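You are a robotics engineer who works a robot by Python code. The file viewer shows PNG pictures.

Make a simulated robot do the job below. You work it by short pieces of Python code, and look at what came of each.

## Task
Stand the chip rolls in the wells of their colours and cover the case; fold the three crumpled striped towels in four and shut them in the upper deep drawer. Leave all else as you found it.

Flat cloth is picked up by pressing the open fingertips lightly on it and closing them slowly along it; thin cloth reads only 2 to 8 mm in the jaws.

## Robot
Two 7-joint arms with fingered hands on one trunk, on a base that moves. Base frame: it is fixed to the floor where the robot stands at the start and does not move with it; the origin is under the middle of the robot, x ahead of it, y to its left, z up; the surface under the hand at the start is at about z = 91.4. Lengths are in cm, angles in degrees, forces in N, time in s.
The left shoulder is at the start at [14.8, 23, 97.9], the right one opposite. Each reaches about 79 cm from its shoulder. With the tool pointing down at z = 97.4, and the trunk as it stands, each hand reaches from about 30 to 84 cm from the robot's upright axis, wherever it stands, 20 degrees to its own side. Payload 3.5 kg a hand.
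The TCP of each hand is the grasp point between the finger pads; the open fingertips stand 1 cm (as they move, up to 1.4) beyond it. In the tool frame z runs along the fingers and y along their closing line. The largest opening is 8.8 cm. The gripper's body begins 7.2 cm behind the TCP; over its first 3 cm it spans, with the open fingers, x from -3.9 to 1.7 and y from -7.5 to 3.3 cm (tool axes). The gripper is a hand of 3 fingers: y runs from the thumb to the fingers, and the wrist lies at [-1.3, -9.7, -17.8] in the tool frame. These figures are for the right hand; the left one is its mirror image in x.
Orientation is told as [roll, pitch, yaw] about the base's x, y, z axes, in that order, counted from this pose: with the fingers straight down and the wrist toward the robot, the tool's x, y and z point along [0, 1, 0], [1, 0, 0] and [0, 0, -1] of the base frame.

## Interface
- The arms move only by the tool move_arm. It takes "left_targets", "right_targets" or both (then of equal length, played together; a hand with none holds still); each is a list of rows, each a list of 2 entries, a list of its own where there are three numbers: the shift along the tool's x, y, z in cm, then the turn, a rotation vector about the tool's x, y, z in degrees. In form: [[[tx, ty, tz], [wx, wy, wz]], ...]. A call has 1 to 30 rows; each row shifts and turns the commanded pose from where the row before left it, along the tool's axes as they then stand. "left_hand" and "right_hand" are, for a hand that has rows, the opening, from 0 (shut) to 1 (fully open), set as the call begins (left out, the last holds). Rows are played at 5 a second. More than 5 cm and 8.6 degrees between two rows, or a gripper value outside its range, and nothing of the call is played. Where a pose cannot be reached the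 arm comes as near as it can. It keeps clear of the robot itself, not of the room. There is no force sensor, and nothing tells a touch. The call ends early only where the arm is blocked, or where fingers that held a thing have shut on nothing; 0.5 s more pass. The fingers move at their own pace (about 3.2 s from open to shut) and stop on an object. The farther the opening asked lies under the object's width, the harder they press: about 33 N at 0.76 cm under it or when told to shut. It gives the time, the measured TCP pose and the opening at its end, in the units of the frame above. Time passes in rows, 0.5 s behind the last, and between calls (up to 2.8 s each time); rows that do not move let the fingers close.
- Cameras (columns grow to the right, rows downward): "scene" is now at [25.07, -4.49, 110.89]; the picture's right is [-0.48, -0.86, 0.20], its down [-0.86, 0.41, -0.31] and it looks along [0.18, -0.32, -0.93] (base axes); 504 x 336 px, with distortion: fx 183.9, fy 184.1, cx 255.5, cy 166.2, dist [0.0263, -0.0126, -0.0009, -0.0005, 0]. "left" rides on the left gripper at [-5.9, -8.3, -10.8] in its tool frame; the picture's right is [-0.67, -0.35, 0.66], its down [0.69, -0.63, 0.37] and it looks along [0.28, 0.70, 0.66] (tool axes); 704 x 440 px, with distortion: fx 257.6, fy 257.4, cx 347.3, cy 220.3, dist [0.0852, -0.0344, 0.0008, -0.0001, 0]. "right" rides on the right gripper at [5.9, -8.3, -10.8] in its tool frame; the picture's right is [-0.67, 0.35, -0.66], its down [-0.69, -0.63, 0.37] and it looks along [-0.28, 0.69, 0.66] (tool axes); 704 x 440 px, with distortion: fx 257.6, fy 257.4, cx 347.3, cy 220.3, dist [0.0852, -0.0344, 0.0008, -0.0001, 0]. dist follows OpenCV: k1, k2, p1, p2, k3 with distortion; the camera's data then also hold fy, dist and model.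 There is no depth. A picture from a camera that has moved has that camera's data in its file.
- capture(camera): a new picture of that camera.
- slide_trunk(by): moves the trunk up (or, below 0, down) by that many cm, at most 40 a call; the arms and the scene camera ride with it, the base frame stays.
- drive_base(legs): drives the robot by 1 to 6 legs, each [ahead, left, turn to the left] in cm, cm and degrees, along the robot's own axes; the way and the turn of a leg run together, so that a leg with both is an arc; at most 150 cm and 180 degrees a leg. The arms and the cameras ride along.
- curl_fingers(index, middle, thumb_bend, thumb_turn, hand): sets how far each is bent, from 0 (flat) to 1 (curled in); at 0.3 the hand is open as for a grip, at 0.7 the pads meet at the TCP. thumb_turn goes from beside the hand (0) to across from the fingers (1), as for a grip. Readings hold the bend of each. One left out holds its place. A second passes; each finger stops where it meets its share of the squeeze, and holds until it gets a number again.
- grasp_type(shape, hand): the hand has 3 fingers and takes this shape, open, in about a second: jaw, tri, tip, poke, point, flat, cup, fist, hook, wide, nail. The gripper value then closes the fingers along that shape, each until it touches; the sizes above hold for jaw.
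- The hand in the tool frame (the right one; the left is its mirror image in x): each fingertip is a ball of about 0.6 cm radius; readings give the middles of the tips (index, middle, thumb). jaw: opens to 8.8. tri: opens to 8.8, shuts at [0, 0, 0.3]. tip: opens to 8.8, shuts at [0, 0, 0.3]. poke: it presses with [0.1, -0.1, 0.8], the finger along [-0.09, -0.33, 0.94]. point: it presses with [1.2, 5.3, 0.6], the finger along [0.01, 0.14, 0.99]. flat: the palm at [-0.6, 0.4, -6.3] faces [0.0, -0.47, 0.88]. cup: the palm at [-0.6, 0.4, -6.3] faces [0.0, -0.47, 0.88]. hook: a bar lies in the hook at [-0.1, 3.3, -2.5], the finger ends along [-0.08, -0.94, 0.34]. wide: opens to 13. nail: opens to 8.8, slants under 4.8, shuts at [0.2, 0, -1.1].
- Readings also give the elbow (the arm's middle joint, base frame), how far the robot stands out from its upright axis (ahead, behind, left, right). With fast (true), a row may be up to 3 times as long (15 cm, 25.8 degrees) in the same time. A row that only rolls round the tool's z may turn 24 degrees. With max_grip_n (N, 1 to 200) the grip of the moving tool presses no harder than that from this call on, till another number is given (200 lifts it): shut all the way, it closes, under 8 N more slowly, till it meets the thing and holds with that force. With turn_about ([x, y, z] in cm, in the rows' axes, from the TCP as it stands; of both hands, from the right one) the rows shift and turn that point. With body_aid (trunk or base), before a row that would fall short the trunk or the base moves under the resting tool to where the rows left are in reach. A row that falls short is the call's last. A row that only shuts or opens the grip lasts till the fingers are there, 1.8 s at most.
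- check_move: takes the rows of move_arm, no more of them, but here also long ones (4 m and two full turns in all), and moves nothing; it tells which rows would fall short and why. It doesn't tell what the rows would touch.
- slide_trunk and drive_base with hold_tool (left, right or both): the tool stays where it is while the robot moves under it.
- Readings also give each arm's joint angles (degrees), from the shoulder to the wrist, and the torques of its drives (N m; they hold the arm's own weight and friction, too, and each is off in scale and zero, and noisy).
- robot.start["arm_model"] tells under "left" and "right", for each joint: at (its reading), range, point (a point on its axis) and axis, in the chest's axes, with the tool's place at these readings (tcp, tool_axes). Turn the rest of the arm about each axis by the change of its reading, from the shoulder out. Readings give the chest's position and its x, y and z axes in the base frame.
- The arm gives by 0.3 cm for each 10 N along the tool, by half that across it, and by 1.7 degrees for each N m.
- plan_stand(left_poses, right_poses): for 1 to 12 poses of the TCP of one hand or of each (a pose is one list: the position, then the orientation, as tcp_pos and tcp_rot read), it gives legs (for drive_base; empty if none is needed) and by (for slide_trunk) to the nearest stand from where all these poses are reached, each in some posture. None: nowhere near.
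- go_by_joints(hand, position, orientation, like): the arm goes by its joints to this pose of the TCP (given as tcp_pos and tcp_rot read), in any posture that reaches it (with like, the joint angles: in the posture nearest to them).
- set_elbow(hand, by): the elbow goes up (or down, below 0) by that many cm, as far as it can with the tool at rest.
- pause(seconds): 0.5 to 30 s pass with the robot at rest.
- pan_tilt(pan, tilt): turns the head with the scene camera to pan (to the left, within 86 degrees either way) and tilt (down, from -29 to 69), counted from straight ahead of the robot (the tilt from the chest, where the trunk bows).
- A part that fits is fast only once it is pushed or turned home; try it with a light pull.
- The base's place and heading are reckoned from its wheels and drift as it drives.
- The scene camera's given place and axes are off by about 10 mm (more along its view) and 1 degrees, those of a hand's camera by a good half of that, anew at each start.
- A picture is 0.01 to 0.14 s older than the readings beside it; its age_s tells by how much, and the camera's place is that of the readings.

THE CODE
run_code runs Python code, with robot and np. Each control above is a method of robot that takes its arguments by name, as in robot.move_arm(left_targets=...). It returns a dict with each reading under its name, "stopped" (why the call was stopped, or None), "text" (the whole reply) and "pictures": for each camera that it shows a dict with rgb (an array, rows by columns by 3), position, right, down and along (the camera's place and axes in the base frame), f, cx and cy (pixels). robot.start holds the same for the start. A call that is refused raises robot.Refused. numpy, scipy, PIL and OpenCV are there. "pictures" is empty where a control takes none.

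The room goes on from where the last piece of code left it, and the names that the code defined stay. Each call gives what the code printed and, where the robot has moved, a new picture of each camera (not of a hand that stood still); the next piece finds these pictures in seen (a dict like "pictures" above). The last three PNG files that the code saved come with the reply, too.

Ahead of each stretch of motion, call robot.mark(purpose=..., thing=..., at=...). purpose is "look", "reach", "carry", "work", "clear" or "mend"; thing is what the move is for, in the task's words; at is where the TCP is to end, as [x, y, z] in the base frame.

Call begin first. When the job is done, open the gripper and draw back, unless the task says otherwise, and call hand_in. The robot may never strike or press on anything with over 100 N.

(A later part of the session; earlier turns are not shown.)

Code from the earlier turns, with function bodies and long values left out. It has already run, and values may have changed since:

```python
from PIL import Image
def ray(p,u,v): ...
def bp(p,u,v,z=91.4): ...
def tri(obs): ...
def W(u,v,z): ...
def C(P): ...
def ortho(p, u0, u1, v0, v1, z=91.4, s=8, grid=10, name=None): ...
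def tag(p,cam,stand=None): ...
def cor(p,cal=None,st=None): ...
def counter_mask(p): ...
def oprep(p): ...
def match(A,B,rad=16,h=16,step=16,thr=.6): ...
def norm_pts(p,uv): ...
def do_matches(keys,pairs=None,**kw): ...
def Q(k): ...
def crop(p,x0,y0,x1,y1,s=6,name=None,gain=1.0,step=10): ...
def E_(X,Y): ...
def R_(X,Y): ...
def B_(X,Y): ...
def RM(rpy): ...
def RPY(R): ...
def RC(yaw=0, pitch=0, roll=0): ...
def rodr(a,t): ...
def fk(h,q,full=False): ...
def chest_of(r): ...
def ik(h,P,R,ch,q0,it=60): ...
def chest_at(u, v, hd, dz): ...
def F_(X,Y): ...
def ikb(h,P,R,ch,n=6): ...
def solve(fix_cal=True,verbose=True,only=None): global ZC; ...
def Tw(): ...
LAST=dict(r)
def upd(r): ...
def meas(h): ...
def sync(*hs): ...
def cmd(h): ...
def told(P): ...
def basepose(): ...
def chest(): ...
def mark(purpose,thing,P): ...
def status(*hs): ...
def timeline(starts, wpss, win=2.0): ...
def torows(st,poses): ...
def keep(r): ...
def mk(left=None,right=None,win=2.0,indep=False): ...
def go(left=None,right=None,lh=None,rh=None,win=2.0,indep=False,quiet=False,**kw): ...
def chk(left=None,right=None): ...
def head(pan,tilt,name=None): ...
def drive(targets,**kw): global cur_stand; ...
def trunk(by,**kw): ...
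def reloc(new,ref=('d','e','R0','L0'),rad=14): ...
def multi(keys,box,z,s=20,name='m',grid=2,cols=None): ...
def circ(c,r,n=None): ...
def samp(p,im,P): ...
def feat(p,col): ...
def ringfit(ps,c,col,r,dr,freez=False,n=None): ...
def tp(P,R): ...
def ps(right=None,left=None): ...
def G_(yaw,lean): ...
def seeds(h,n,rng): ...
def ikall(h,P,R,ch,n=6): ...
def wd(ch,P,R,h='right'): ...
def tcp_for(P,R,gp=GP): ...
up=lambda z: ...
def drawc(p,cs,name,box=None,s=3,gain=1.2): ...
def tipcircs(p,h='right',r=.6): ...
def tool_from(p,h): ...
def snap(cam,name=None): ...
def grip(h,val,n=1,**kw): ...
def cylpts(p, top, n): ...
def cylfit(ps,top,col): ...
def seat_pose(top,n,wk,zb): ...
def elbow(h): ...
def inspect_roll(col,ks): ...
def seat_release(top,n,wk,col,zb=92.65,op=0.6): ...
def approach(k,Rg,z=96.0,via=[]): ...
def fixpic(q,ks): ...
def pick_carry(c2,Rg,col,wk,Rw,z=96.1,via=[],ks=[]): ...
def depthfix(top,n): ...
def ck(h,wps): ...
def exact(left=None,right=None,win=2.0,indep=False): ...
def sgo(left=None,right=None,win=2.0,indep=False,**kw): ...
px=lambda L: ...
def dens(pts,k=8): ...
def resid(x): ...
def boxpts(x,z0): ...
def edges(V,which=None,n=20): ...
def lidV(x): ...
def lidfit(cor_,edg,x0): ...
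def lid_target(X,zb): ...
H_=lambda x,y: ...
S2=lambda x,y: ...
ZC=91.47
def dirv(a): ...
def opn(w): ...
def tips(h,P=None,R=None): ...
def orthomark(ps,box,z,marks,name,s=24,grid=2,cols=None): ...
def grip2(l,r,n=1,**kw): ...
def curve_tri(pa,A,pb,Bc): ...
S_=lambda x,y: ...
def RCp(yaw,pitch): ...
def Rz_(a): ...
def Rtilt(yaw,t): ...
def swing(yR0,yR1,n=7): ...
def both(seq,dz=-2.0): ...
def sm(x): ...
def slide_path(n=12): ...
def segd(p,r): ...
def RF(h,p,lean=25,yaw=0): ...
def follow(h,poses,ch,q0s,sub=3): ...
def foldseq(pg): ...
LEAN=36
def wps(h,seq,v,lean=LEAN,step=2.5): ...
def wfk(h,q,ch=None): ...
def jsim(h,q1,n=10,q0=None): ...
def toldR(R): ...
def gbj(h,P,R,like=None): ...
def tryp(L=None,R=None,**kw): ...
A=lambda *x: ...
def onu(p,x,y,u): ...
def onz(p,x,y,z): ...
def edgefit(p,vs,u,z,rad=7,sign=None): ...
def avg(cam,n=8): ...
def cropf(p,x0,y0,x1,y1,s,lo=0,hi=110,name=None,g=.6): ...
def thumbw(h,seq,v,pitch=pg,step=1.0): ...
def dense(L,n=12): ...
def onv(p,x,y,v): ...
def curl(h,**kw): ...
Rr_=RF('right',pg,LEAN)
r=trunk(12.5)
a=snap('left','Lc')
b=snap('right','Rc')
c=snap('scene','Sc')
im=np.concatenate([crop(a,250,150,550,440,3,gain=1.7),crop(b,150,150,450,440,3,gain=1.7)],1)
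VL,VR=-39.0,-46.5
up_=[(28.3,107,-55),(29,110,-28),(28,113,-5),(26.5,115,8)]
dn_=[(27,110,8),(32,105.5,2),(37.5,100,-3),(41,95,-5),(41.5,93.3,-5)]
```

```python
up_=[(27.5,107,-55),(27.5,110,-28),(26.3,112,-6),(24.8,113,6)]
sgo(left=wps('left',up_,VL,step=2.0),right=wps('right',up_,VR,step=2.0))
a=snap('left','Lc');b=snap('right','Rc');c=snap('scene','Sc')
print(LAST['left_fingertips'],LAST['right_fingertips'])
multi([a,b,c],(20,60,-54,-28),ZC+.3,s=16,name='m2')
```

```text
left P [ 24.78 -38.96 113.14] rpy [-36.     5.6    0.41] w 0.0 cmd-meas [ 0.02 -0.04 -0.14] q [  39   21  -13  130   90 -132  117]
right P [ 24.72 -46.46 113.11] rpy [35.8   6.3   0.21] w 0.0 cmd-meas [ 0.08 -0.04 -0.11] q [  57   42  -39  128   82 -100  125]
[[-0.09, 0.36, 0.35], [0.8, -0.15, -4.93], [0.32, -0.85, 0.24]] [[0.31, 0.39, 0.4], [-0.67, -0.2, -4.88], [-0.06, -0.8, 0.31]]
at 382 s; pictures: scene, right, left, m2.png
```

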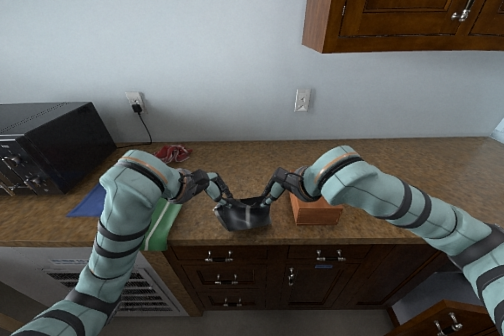

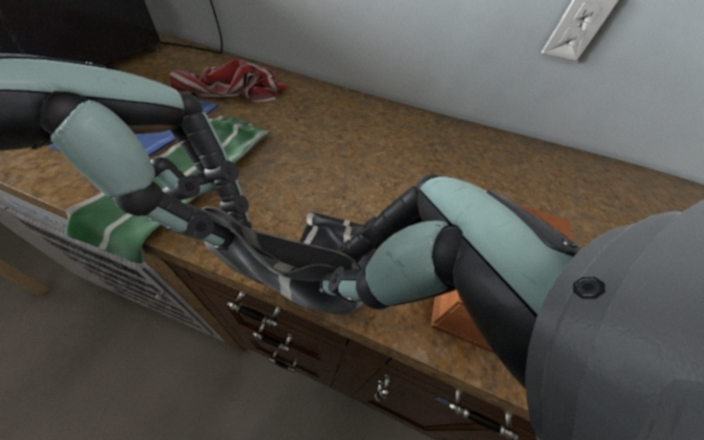

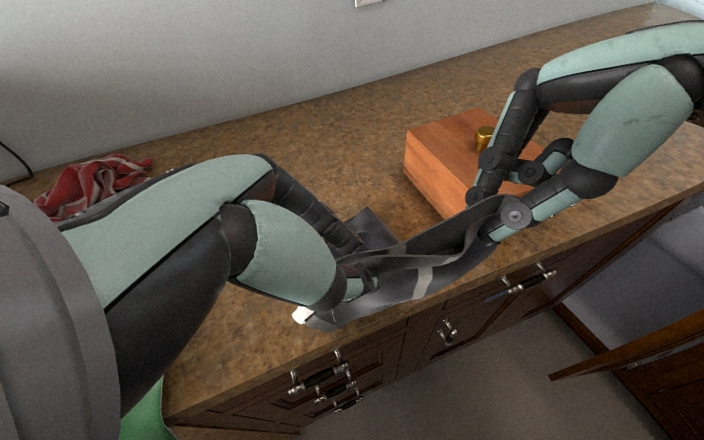

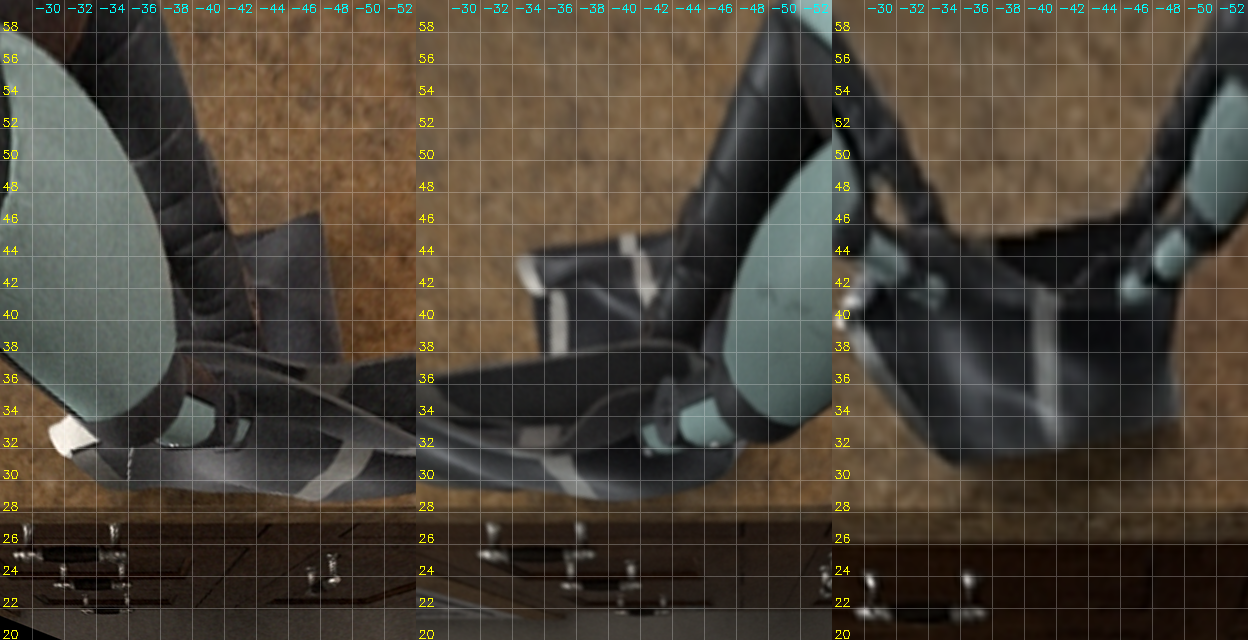

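```python
def pair(seq,gap=7.5,lean=LEAN,step=2.0):
    L=[];R=[]
    for e in seq:
        u,v,z,p,yaw=e[:5];s=e[5] if len(e)>5 else step;d=dirv(90+yaw)*gap/2
        L.append((A(u,v,z)+d,Rz_(yaw)@RF('left',p,lean),s));R.append((A(u,v,z)-d,Rz_(yaw)@RF('right',p,lean),s))
    return L,R
L,R=pair([(22.8,-42.75,113.1,8,2,1.0)])
sgo(left=L,right=R,quiet=True)
b=snap('right','Rb');a=snap('left','Lb')
L,R=pair([(25.5,-43,109.8,8,4),(31.5,-43.2,106.2,4,6),(37,-43.2,101.3,0,8)])
sgo(left=L,right=R)
a1=snap('left','Lc');b1=snap('right','Rc');c=snap('scene','Sc')
multi([a,b,a1,b1],(20,52,-54,-28),ZC+.3,s=16,name='m2');crop(c,200,180,300,270,s=9,gain=1.6,name='m3')
```

```text
left P [ 36.43 -39.48 101.46] rpy [-36.2   -0.2    7.91] w 0.0 cmd-meas [ 0.04 -0.01 -0.16] q [ 31  13 -16 105  49 -90  80]
right P [ 37.42 -46.89 101.35] rpy [35.8   0.4   7.81] w 0.0 cmd-meas [ 0.1  -0.02 -0.05] q [ 47  31 -38  94  67 -68  74]
at 387 s; pictures: scene, right, left, m2.png, m3.png
```

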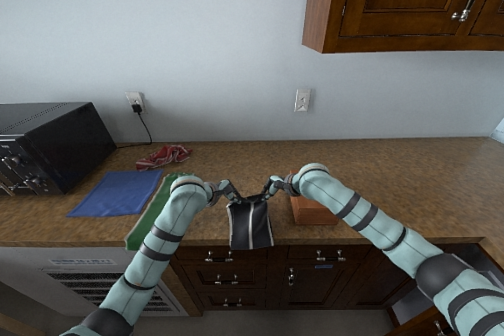

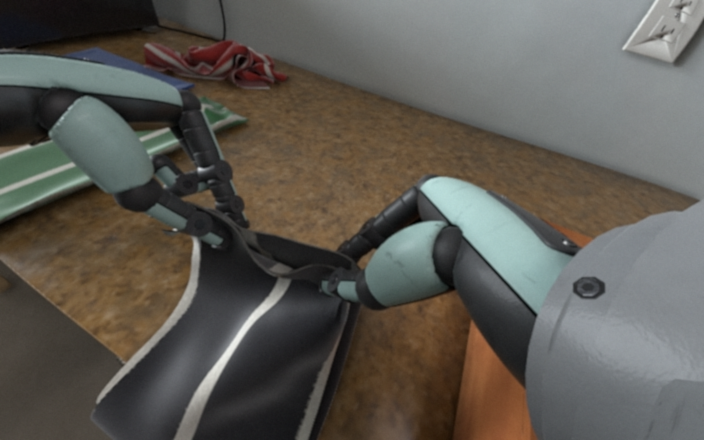

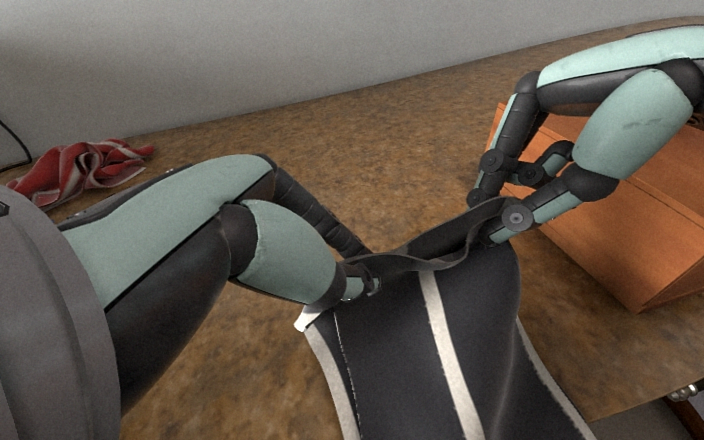

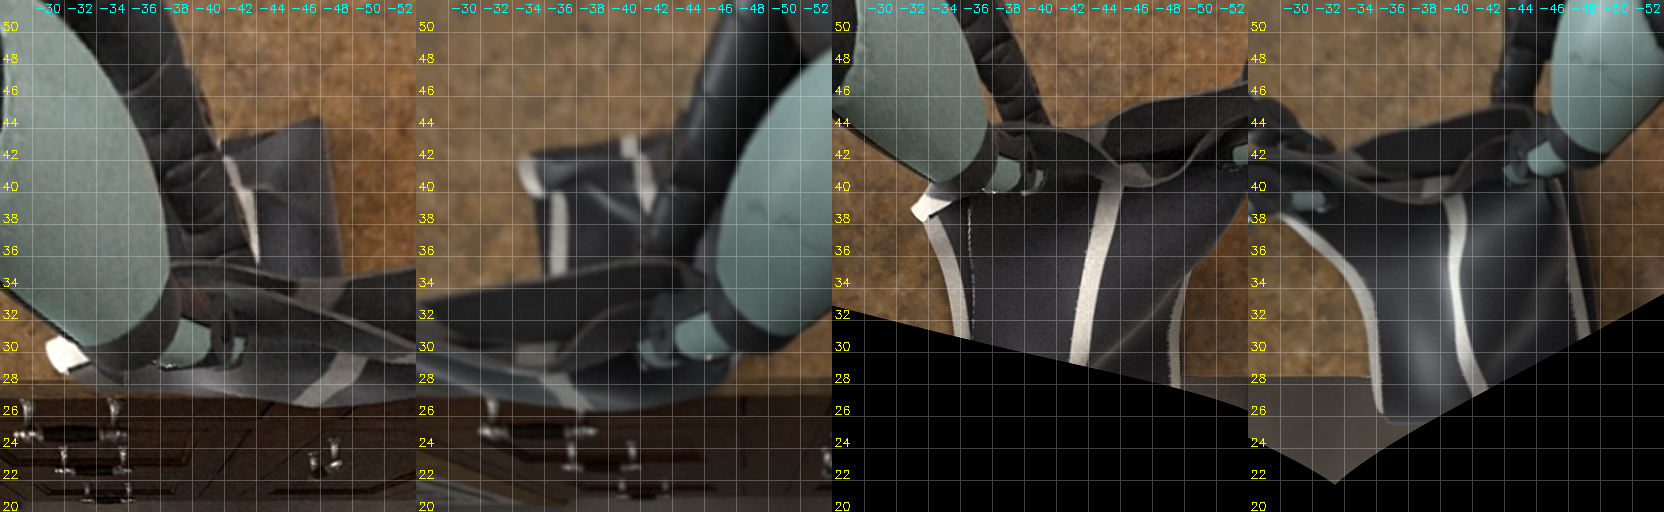

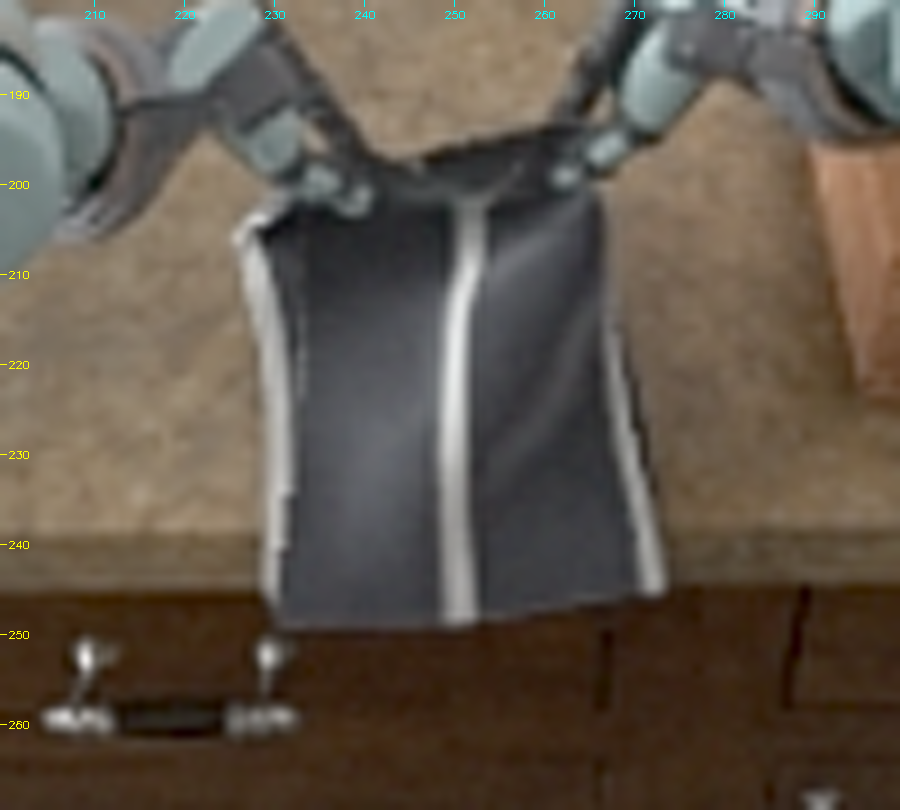

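```python
L,R=pair([(40.8,-43.1,96.2,3,9,1.6),(41.9,-43.1,93.6,6,9,1.0)])
sgo(left=L,right=R,quiet=True)
a0=snap('left');b0=snap('right')
mark('clear','dark striped towel, let go',A(44,-47,100))
L,R=pair([(43.4,-42.9,93.9,6,9,.3)])
sgo(left=L,right=R,lh=opn(3.8),rh=opn(3.8),quiet=True)
a1=snap('left');b1=snap('right')
L,R=pair([(44.2,-42.8,96.5,4,9,1.2),(43.5,-42,100,0,5,2)],gap=9)
sgo(left=L,right=R)
a=snap('left','Lc');b=snap('right','Rc');c=snap('scene','Sc')
im=np.concatenate([np.concatenate([crop(x,270,150,570,400,2.6,gain=1.7),crop(y,150,160,450,410,2.6,gain=1.7)],1) for x,y in((a0,b0),(a1,b1))],0);Image.fromarray(im).save('m.png')
multi([a,b,c],(20,52,-54,-28),ZC+.6,s=16,name='m2');crop(c,200,180,300,270,s=9,gain=1.6,name='m3')
```

```text
left P [ 43.04 -37.38 100.23] rpy [-35.9   -0.3    5.11] w 3.69 cmd-meas [ 0.07 -0.13 -0.23] q [ 40  16 -14  86  54 -78  66]
right P [ 43.73 -46.5  100.1 ] rpy [35.7   0.2   5.21] w 3.97 cmd-meas [ 0.16  0.02 -0.1 ] q [ 54  25 -38  75  68 -61  65]
at 394 s; pictures: scene, right, left, m.png, m2.png, m3.png
```

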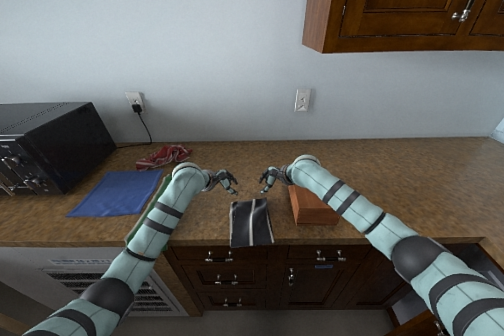

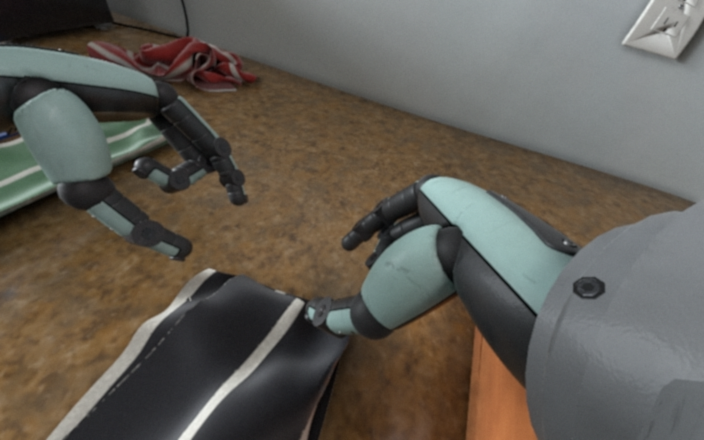

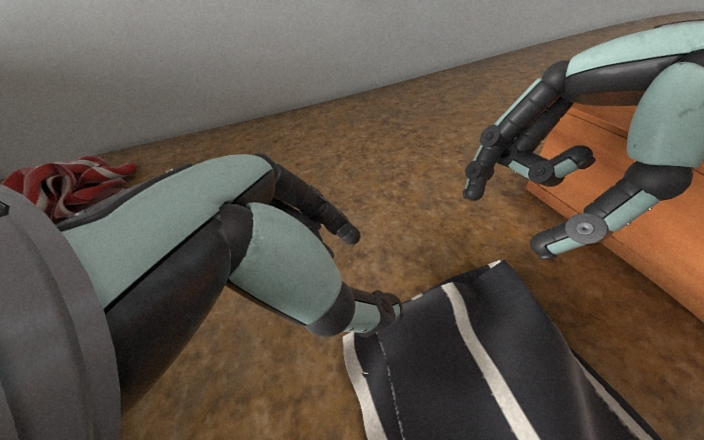

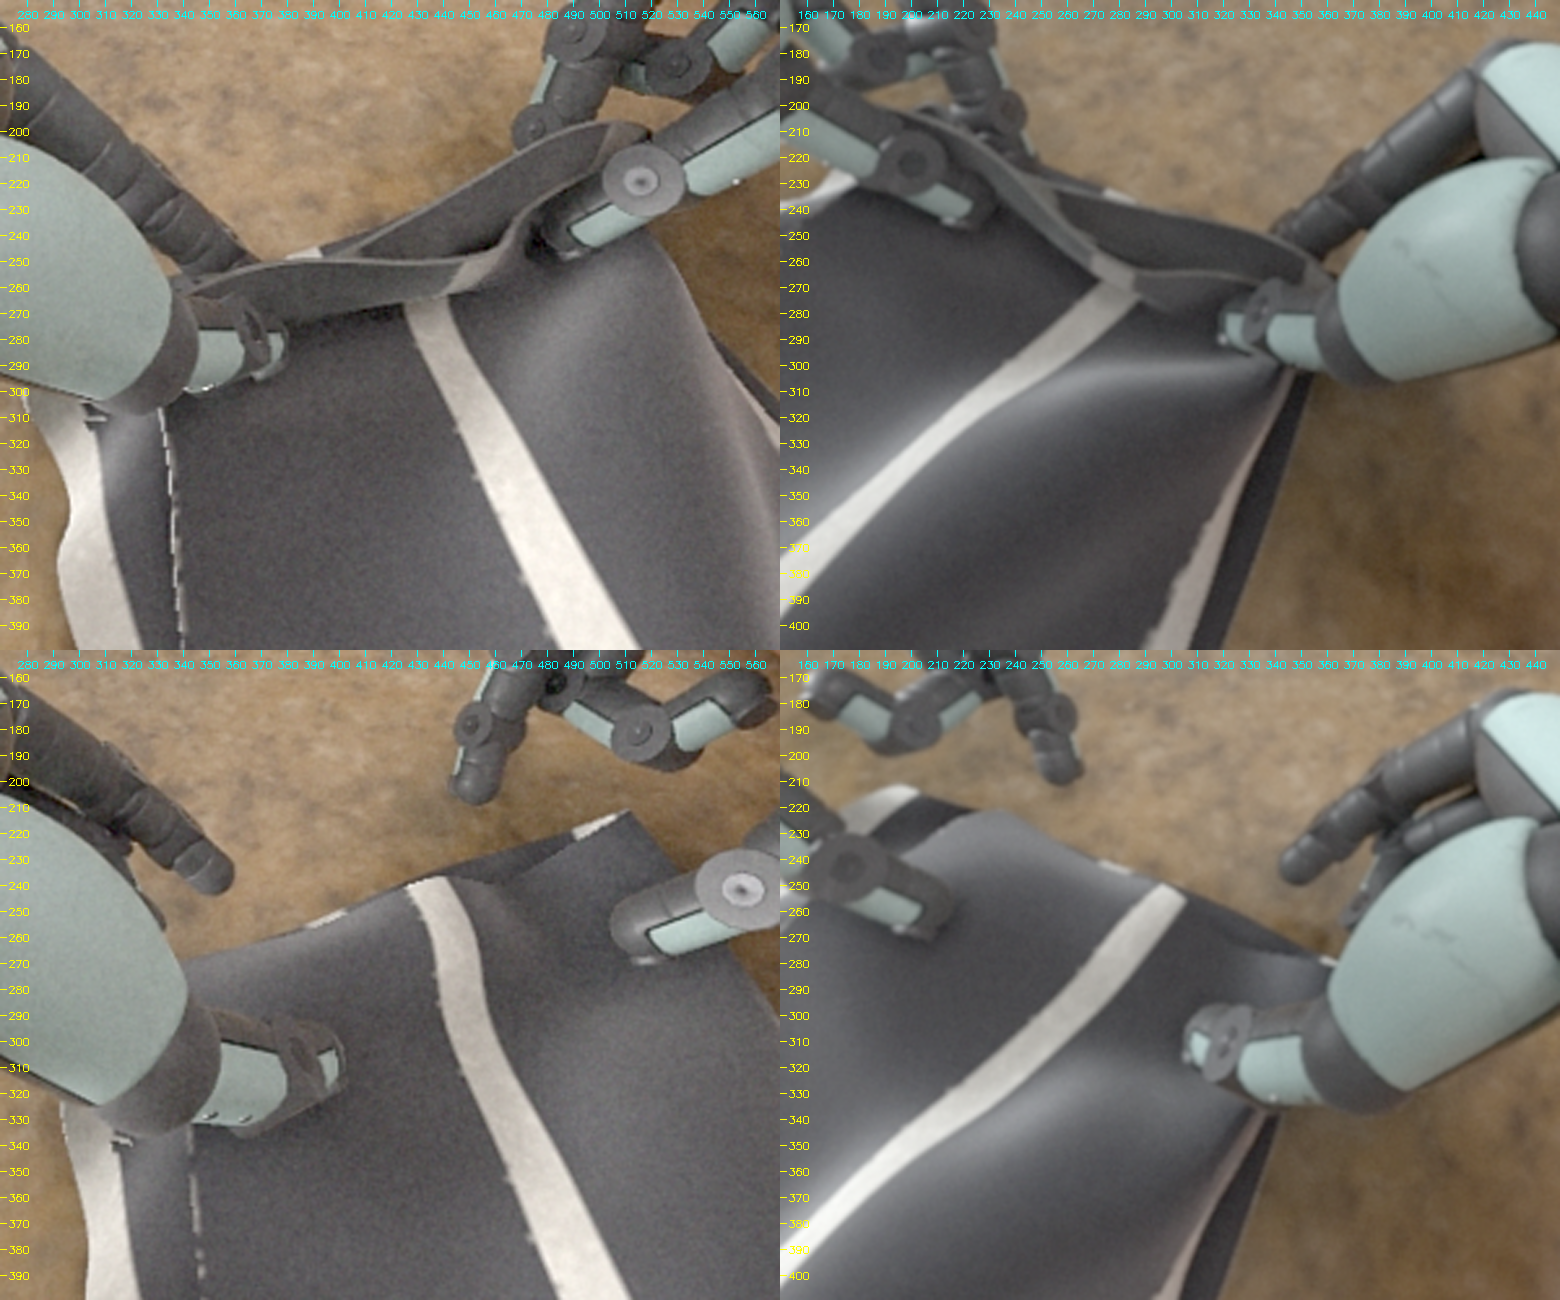

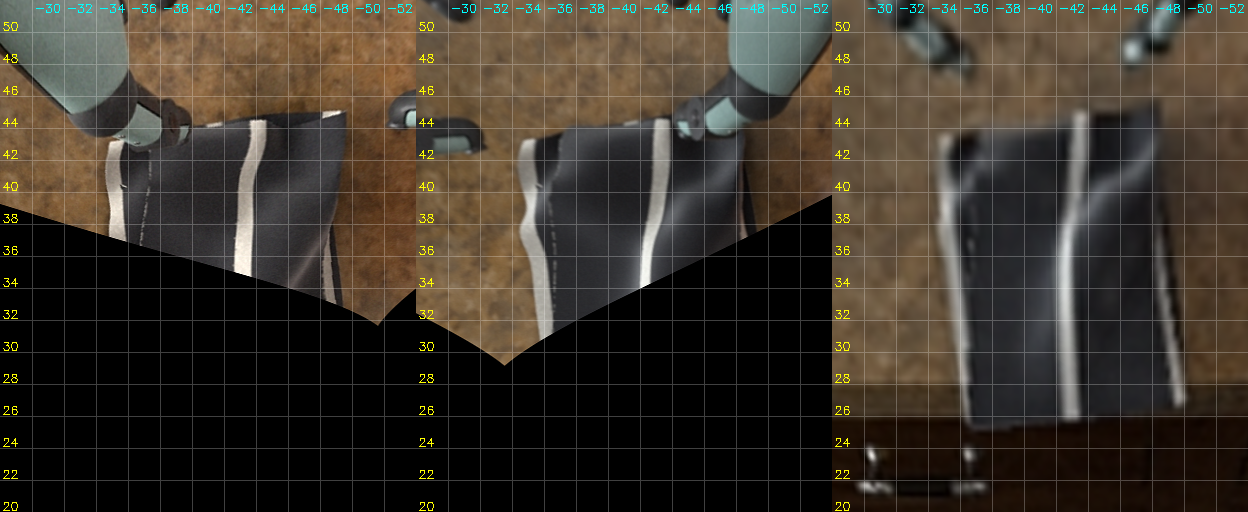

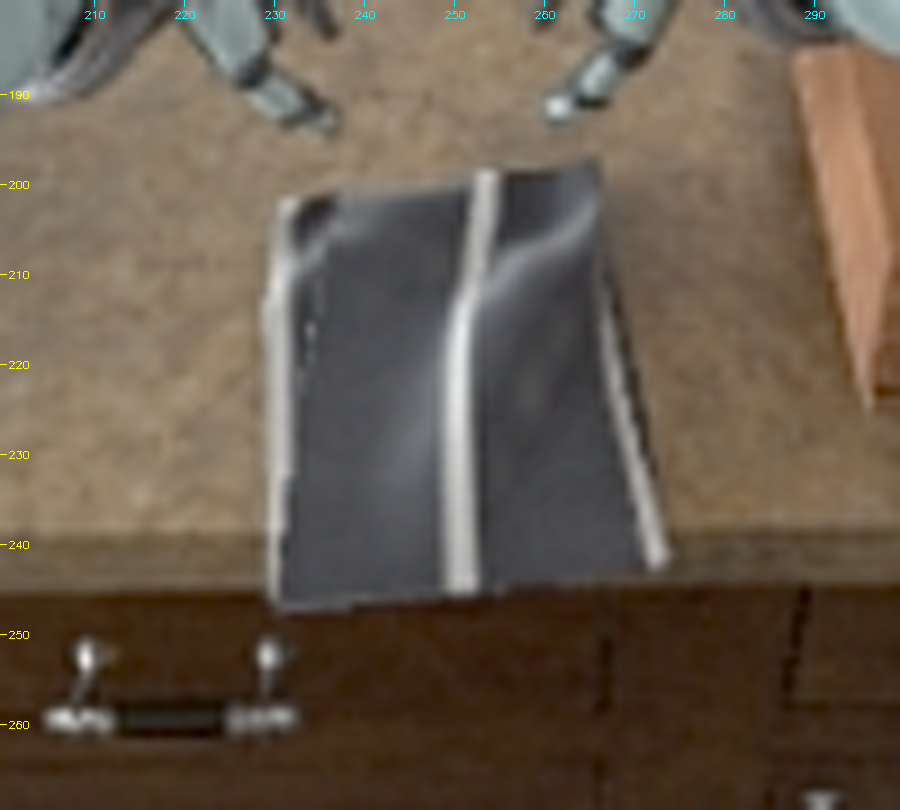

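```python
mark('reach','green striped towel, overhanging end',A(27.6,-14,91.5))
L,R=pair([(37,-43,103,-35,2,3.5),(29.5,-43.5,102.5,-68,0,3.5),(21.5,-44,101.3,-82,0,3.5)],gap=8)
sgo(left=L,right=R)
r=drive([(-15.8,-10.5,0)]);print(r['stopped'])
snap('left','L7');snap('right','R18');snap('scene','Sg')
reloc(['Sg'],ref=('d','g','p','r','Sd'));sync();status()
c=Q('Sg');multi([c],(20,68,-24,6),ZC+.3,s=16,name='m2');crop(c,190,160,310,270,s=8,gain=1.5,name='m3')
```

```text
left P [ 21.37 -39.94 101.44] rpy [-36.5  -82.2    0.81] w 3.69 cmd-meas [ 0.13 -0.06 -0.14] q [-12  11 -27 109 -17  34  11]
right P [ 21.36 -48.03 101.45] rpy [ 34.   -81.8    2.11] w 3.96 cmd-meas [ 0.14  0.03 -0.15] q [-15   1 -22 108 -42  37  28]
[[0.7212277277678766, 34.66778140384261, 0.18832512195753992]] -> [-15.72 -10.37   0.31]
None
{6: array([ -0.32,   0.21, -17.4 ])}
{('Sg', 'd'): (106, 0.08), ('Sg', 'g'): (107, 0.12), ('Sg', 'p'): (123, 0.04), ('Sg', 'r'): (151, 0.06), ('Sg', 'Sd'): (100, 0.09)}
base [-15.8 -10.8   0.5]
left P [ 21.94  -5.32 101.23] rpy [-36.36 -82.16   0.86] w 3.69 cmd-meas [0. 0. 0.] q [-12  11 -27 109 -17  34  11]
right P [ 22.04 -13.46 101.29] rpy [ 34.87 -81.82   1.4 ] w 3.96 cmd-meas [0. 0. 0.] q [-15   1 -22 108 -42  37  28]
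at 401 s; pictures: scene, right, left, m2.png, m3.png
```

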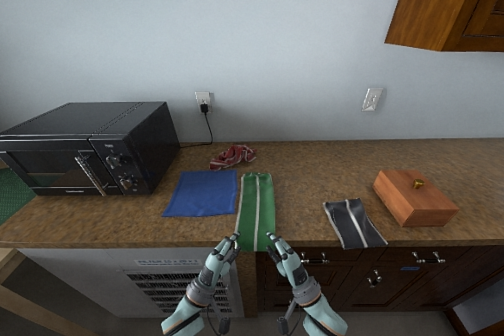

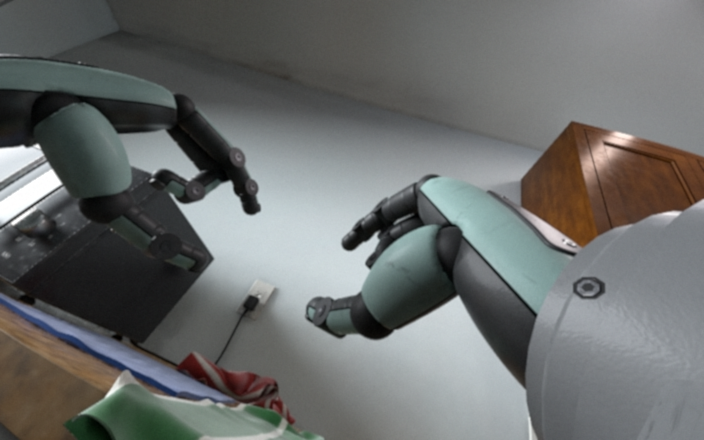

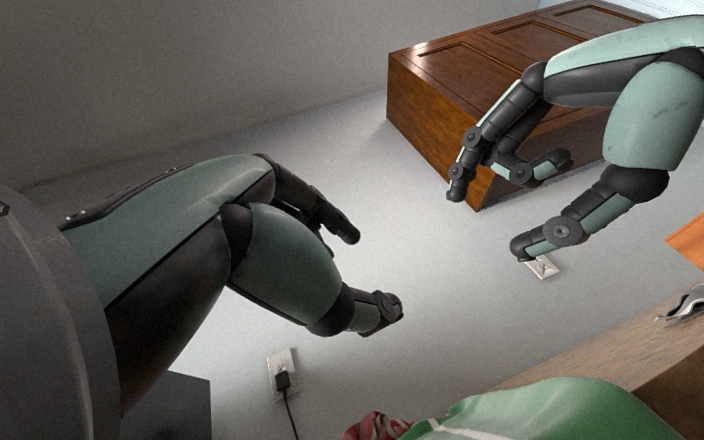

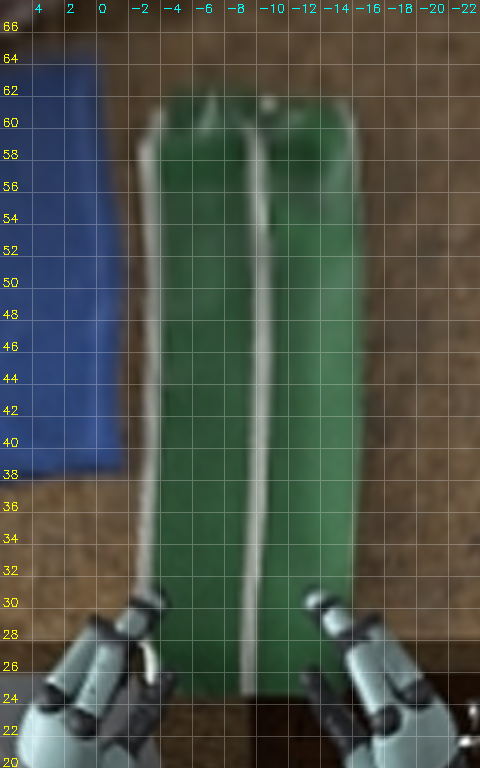

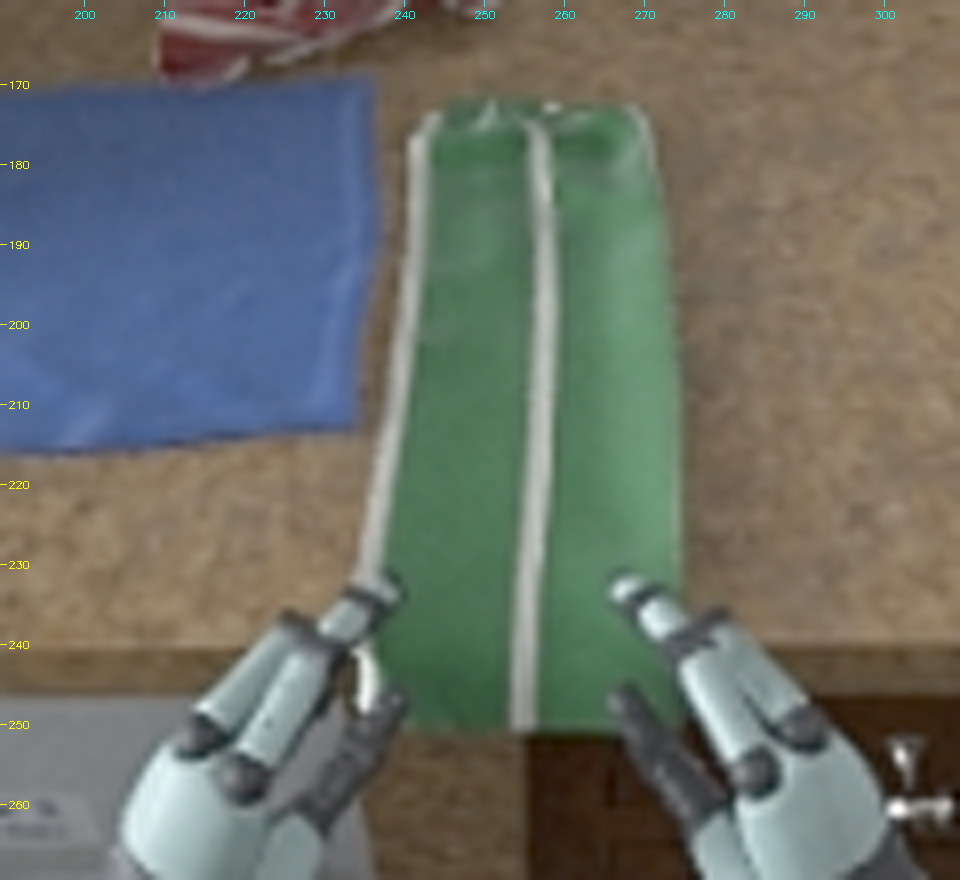

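```python
r=trunk(-12.8);print(r['stopped'])
a0=avg('left',3);b0=avg('right',3)
curl('right',index=0.28,thumb_bend=0.68);curl('left',index=0.28,thumb_bend=0.68);status()
a=avg('left',3);b=avg('right',3);c=snap('scene','Sc')
im=np.concatenate([cropf(a0,320,180,540,340,4.2,hi=200),cropf(b0,160,180,380,340,4.2,hi=200)],1);Image.fromarray(im).save('m.png')
crop(c,205,180,295,240,s=11,gain=1.5,name='m3')
```

```text
trunk [-20.1, 25.4] [-13.86 -10.54 112.26]
None
right None [0.41, 0.93, 0.66, 1.0] [[0.5, 3.82, 0.4], [-0.69, -0.26, -3.82], [0.19, -1.23, 0.33]] 3.58
left None [0.36, 0.93, 0.69, 1.0] [[-0.54, 4.23, 0.39], [0.77, -0.31, -3.99], [-0.26, -0.89, 0.31]] 3.64
left P [22.   -5.33 88.6 ] rpy [-36.5 -81.9   1.1] w 3.64 cmd-meas [-0.1  -0.01  0.1 ] q [-10  15 -29 116 -10  34   3]
right P [ 22.02 -13.33  88.61] rpy [ 33.7 -81.5   2.7] w 4.31 cmd-meas [-0.07  0.    0.13] q [-11   9 -29 115 -22  33  11]
at 405 s; pictures: scene, right, left, m.png, m3.png
```

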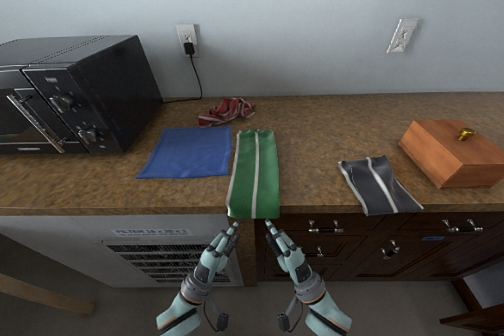

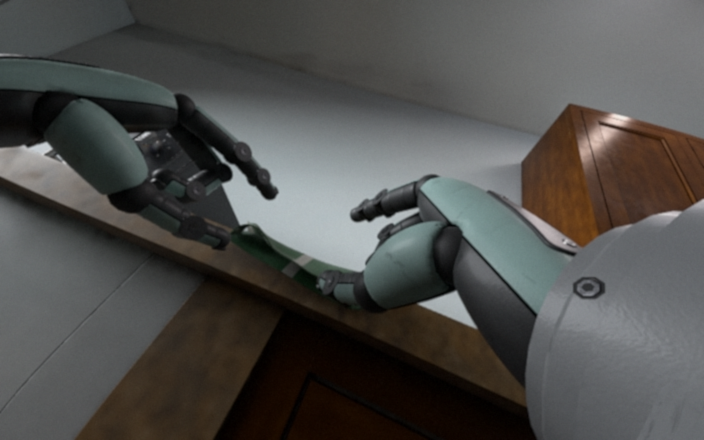

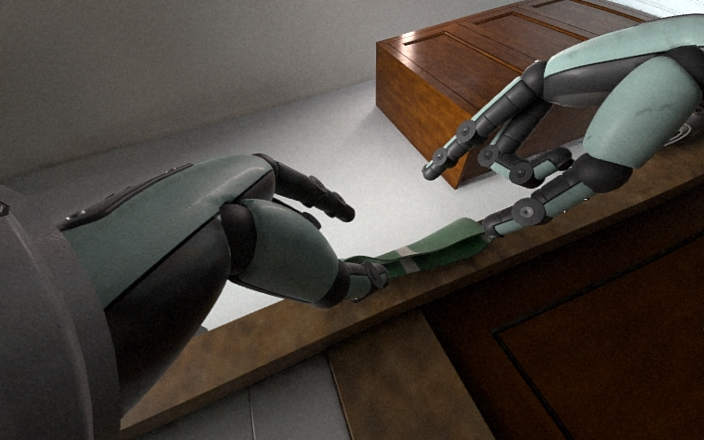

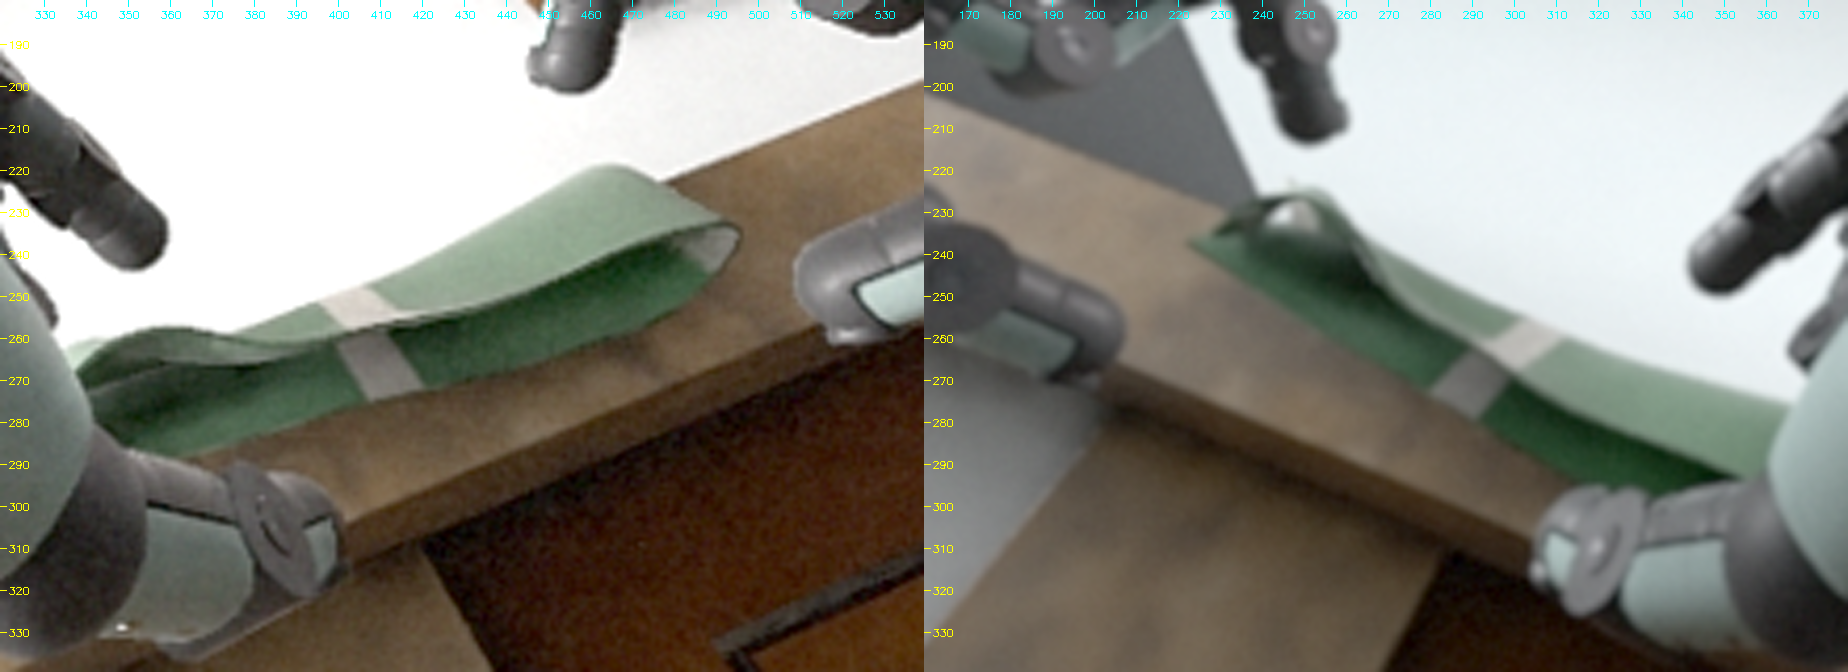

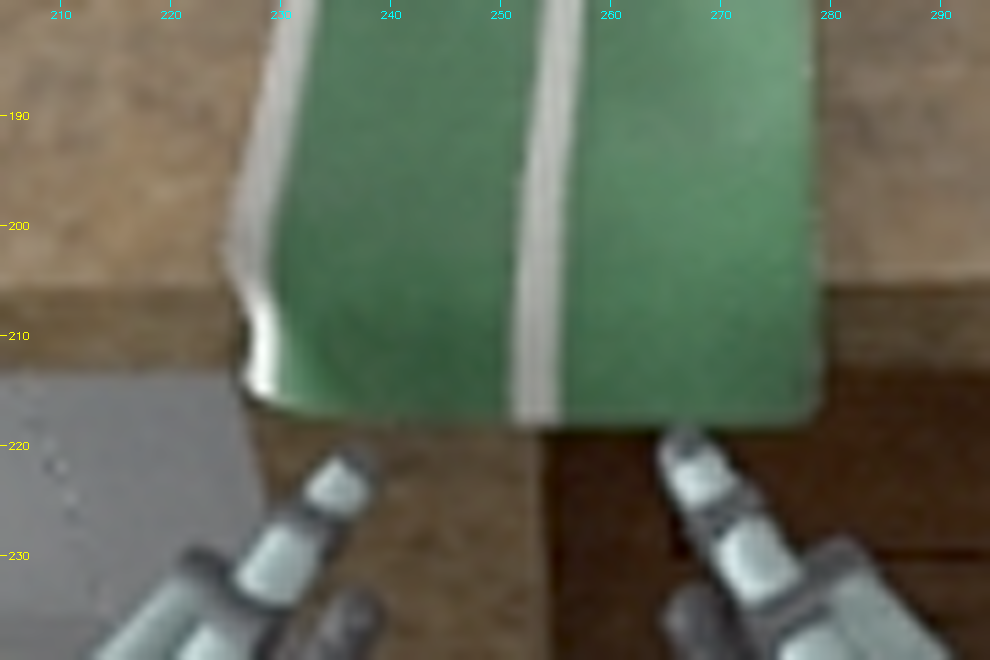

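```python
for nm,o in [('top stripe',[(a0,408,256.5),(b0,298,264),(c,253.3,218)]),('low stripe',[(a0,414.5,273.5),(b0,286,277)]),('crease',[(a0,495,236),(c,278,217)]),('top stripe hh',[(a0,408,256.5),(b0,298,264)])]:
    X,e=tri(o);print(nm,X,np.round(e,2))
print('low corner',[onu(b0,222,237,u) for u in(26,27,28)])
def edge_uz(items):
    rows=[]
    for p,vs,rad in items:
        for x,d in edgefit(p,vs,28.6,ZC,rad,1):
            if d<2.5: continue
            r_=ray(p,*x);o=np.array(p['position']);n=A(-r_[2],r_[0]);n/=np.linalg.norm(n);rows.append((n,n@o[[0,2]]));print(np.round(bp(p,*x,ZC),2),end=' ')
        print()
    N=np.array([r[0] for r in rows]);y=np.array([r[1] for r in rows]);X=np.linalg.lstsq(N,y,rcond=None)[0];print(X,np.round(N@X-y,2))
edge_uz(((a0,[7,6,-18,-19,-20,-21],7),(b0,[-22,-23,-24],7),(c,[12,8,4,0,-19,-23,-27,-31],2.5)))
```

```text
top stripe [25.84 -9.44 89.67] [0.32 0.28 0.18]
low stripe [26.71 -9.15 88.69] [0.04 0.04]
crease [ 26.31 -15.77  88.9 ] [0.04 0.04]
top stripe hh [26.76 -9.44 90.08] [0.06 0.06]
low corner [array([26.  , -3.06, 89.44]), array([27.  , -2.4 , 89.85]), array([28.  , -1.73, 90.25])]
[28.43  5.95 91.47] [ 28.56 -17.98  91.47] [ 28.64 -19.02  91.47] [ 28.64 -20.03  91.47] [ 28.6  -21.    91.47] 
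[ 28.83 -22.05  91.47] [ 28.87 -23.07  91.47] [ 28.86 -24.08  91.47] 
[27.98  7.82 91.47] [27.98  3.86 91.47] [ 27.98 -18.92  91.47] [ 28.28 -22.94  91.47] [ 28.39 -26.95  91.47] [ 28.28 -30.9   91.47] 
[28.27 91.28] [-0.1  -0.05 -0.01 -0.01 -0.03  0.06  0.07  0.07  0.14  0.14  0.14 -0.11 -0.21 -0.11]
at 405 s; pictures: none, as the robot has not moved
```

```python
print(LAST['left_fingertips'],LAST['right_fingertips'])
TR=A(.3,-.9,.27);TL=A(-.2,-.8,.22);VR=-14.1;VL=-6.2
w=[(A(24.5,VR,86.9)-Rr_@TR,Rr_,1.5),(A(27.5,VR,87.1)-Rr_@TR,Rr_,1.2),(A(27.5,VR,88.6)-Rr_@TR,Rr_,.6),(A(27.2,VR,90.9)-Rr_@TR,Rr_,.6)]
sgo(right=w,win=1.0);print(np.round(tips('right')[[0,2]],2))
a=avg('left',3);b=avg('right',3)
im=np.concatenate([cropf(a,340,160,520,300,5,hi=160),cropf(b,175,185,375,325,5,hi=160)],1);Image.fromarray(im).save('m.png')
```

```text
[[-0.54, 4.23, 0.39], [0.77, -0.31, -3.99], [-0.26, -0.89, 0.31]] [[0.51, 5.01, 0.24], [-0.69, -0.26, -3.82], [0.2, -0.77, 0.18]]
right P [ 27.59 -14.42  91.38] rpy [ 35.7 -81.7   0.3] w 6.81 cmd-meas [-0.3  -0.08  0.42] q [ -2  10 -24 114 -18  25  17]
[[ 28.24 -13.93  96.52]
 [ 27.65 -14.3   88.18]]
at 408 s; pictures: scene, right, left, m.png
```

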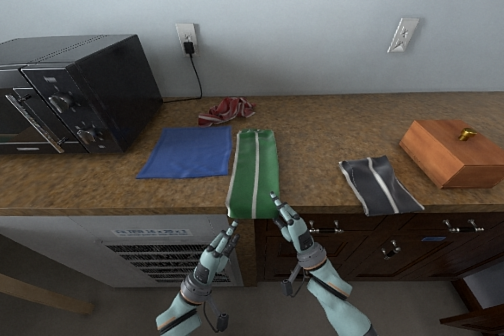

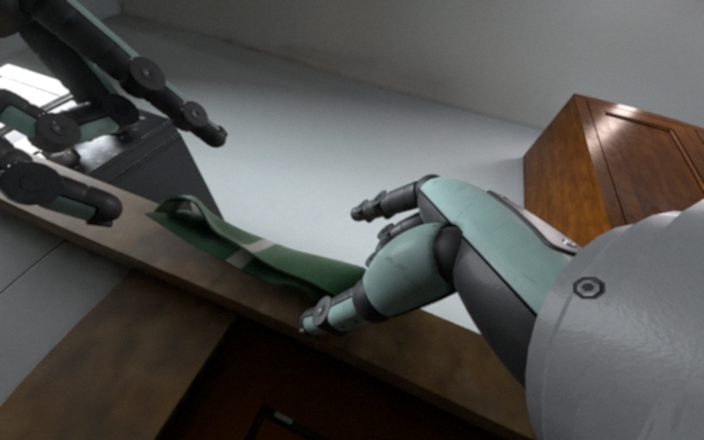

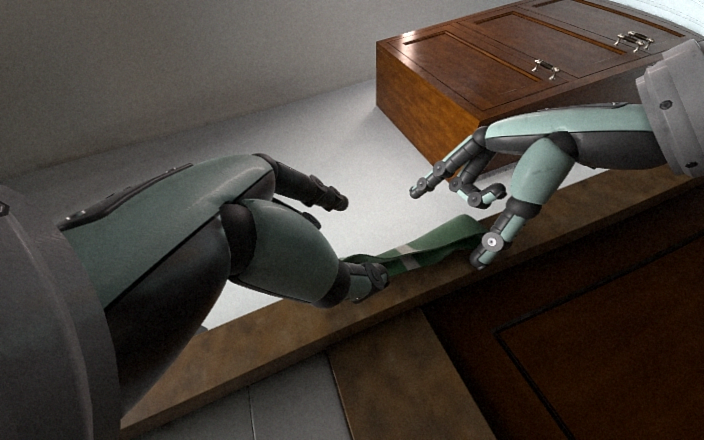

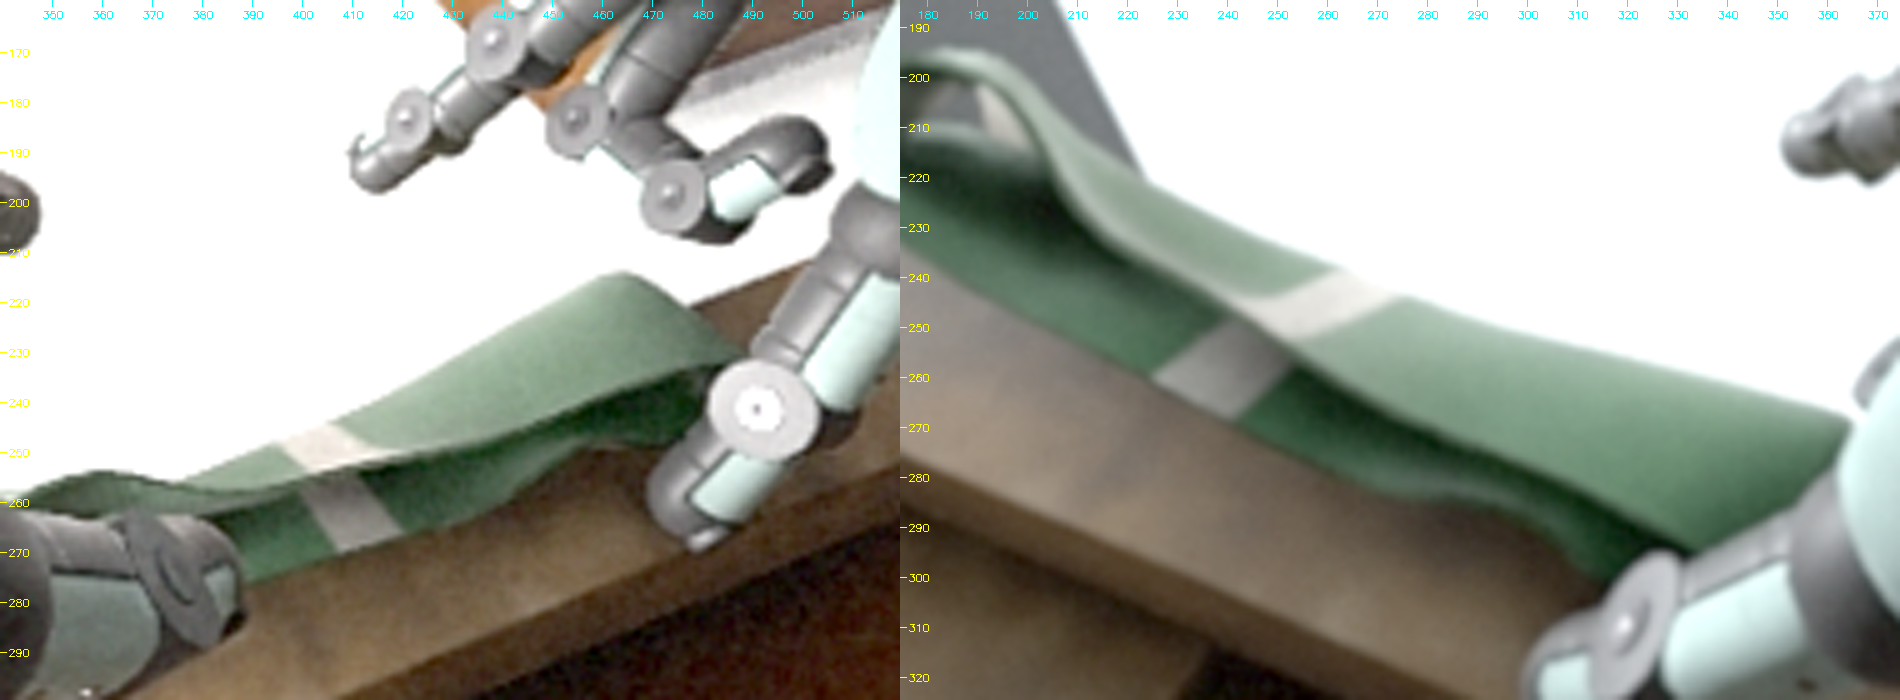

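```python
mark('mend','green striped towel, thumb caught under the lip',A(27.2,VR,91.8))
w=[(A(27.4,VR,87.7)-Rr_@TR,Rr_,.8),(A(26.9,VR,87.7)-Rr_@TR,Rr_,.5,2)]
sgo(right=w,win=1.0);print(np.round(tips('right')[[0,2]],2),LAST['right_bend'])
a=avg('left',3);b=avg('right',3)
im=np.concatenate([cropf(a,340,160,520,300,5,hi=160),cropf(b,175,165,375,305,5,hi=160)],1);Image.fromarray(im).save('m.png')
```

```text
right P [ 27.09 -14.56  88.51] rpy [ 35.9 -82.   -0. ] w 4.15 cmd-meas [-0.11  0.06  0.09] q [ -3   9 -24 109 -19  32  14]
[[ 27.72 -14.07  93.65]
 [ 27.07 -14.43  87.81]] [0.29, 0.93, 0.71, 1.0]
at 410 s; pictures: scene, right, m.png
```

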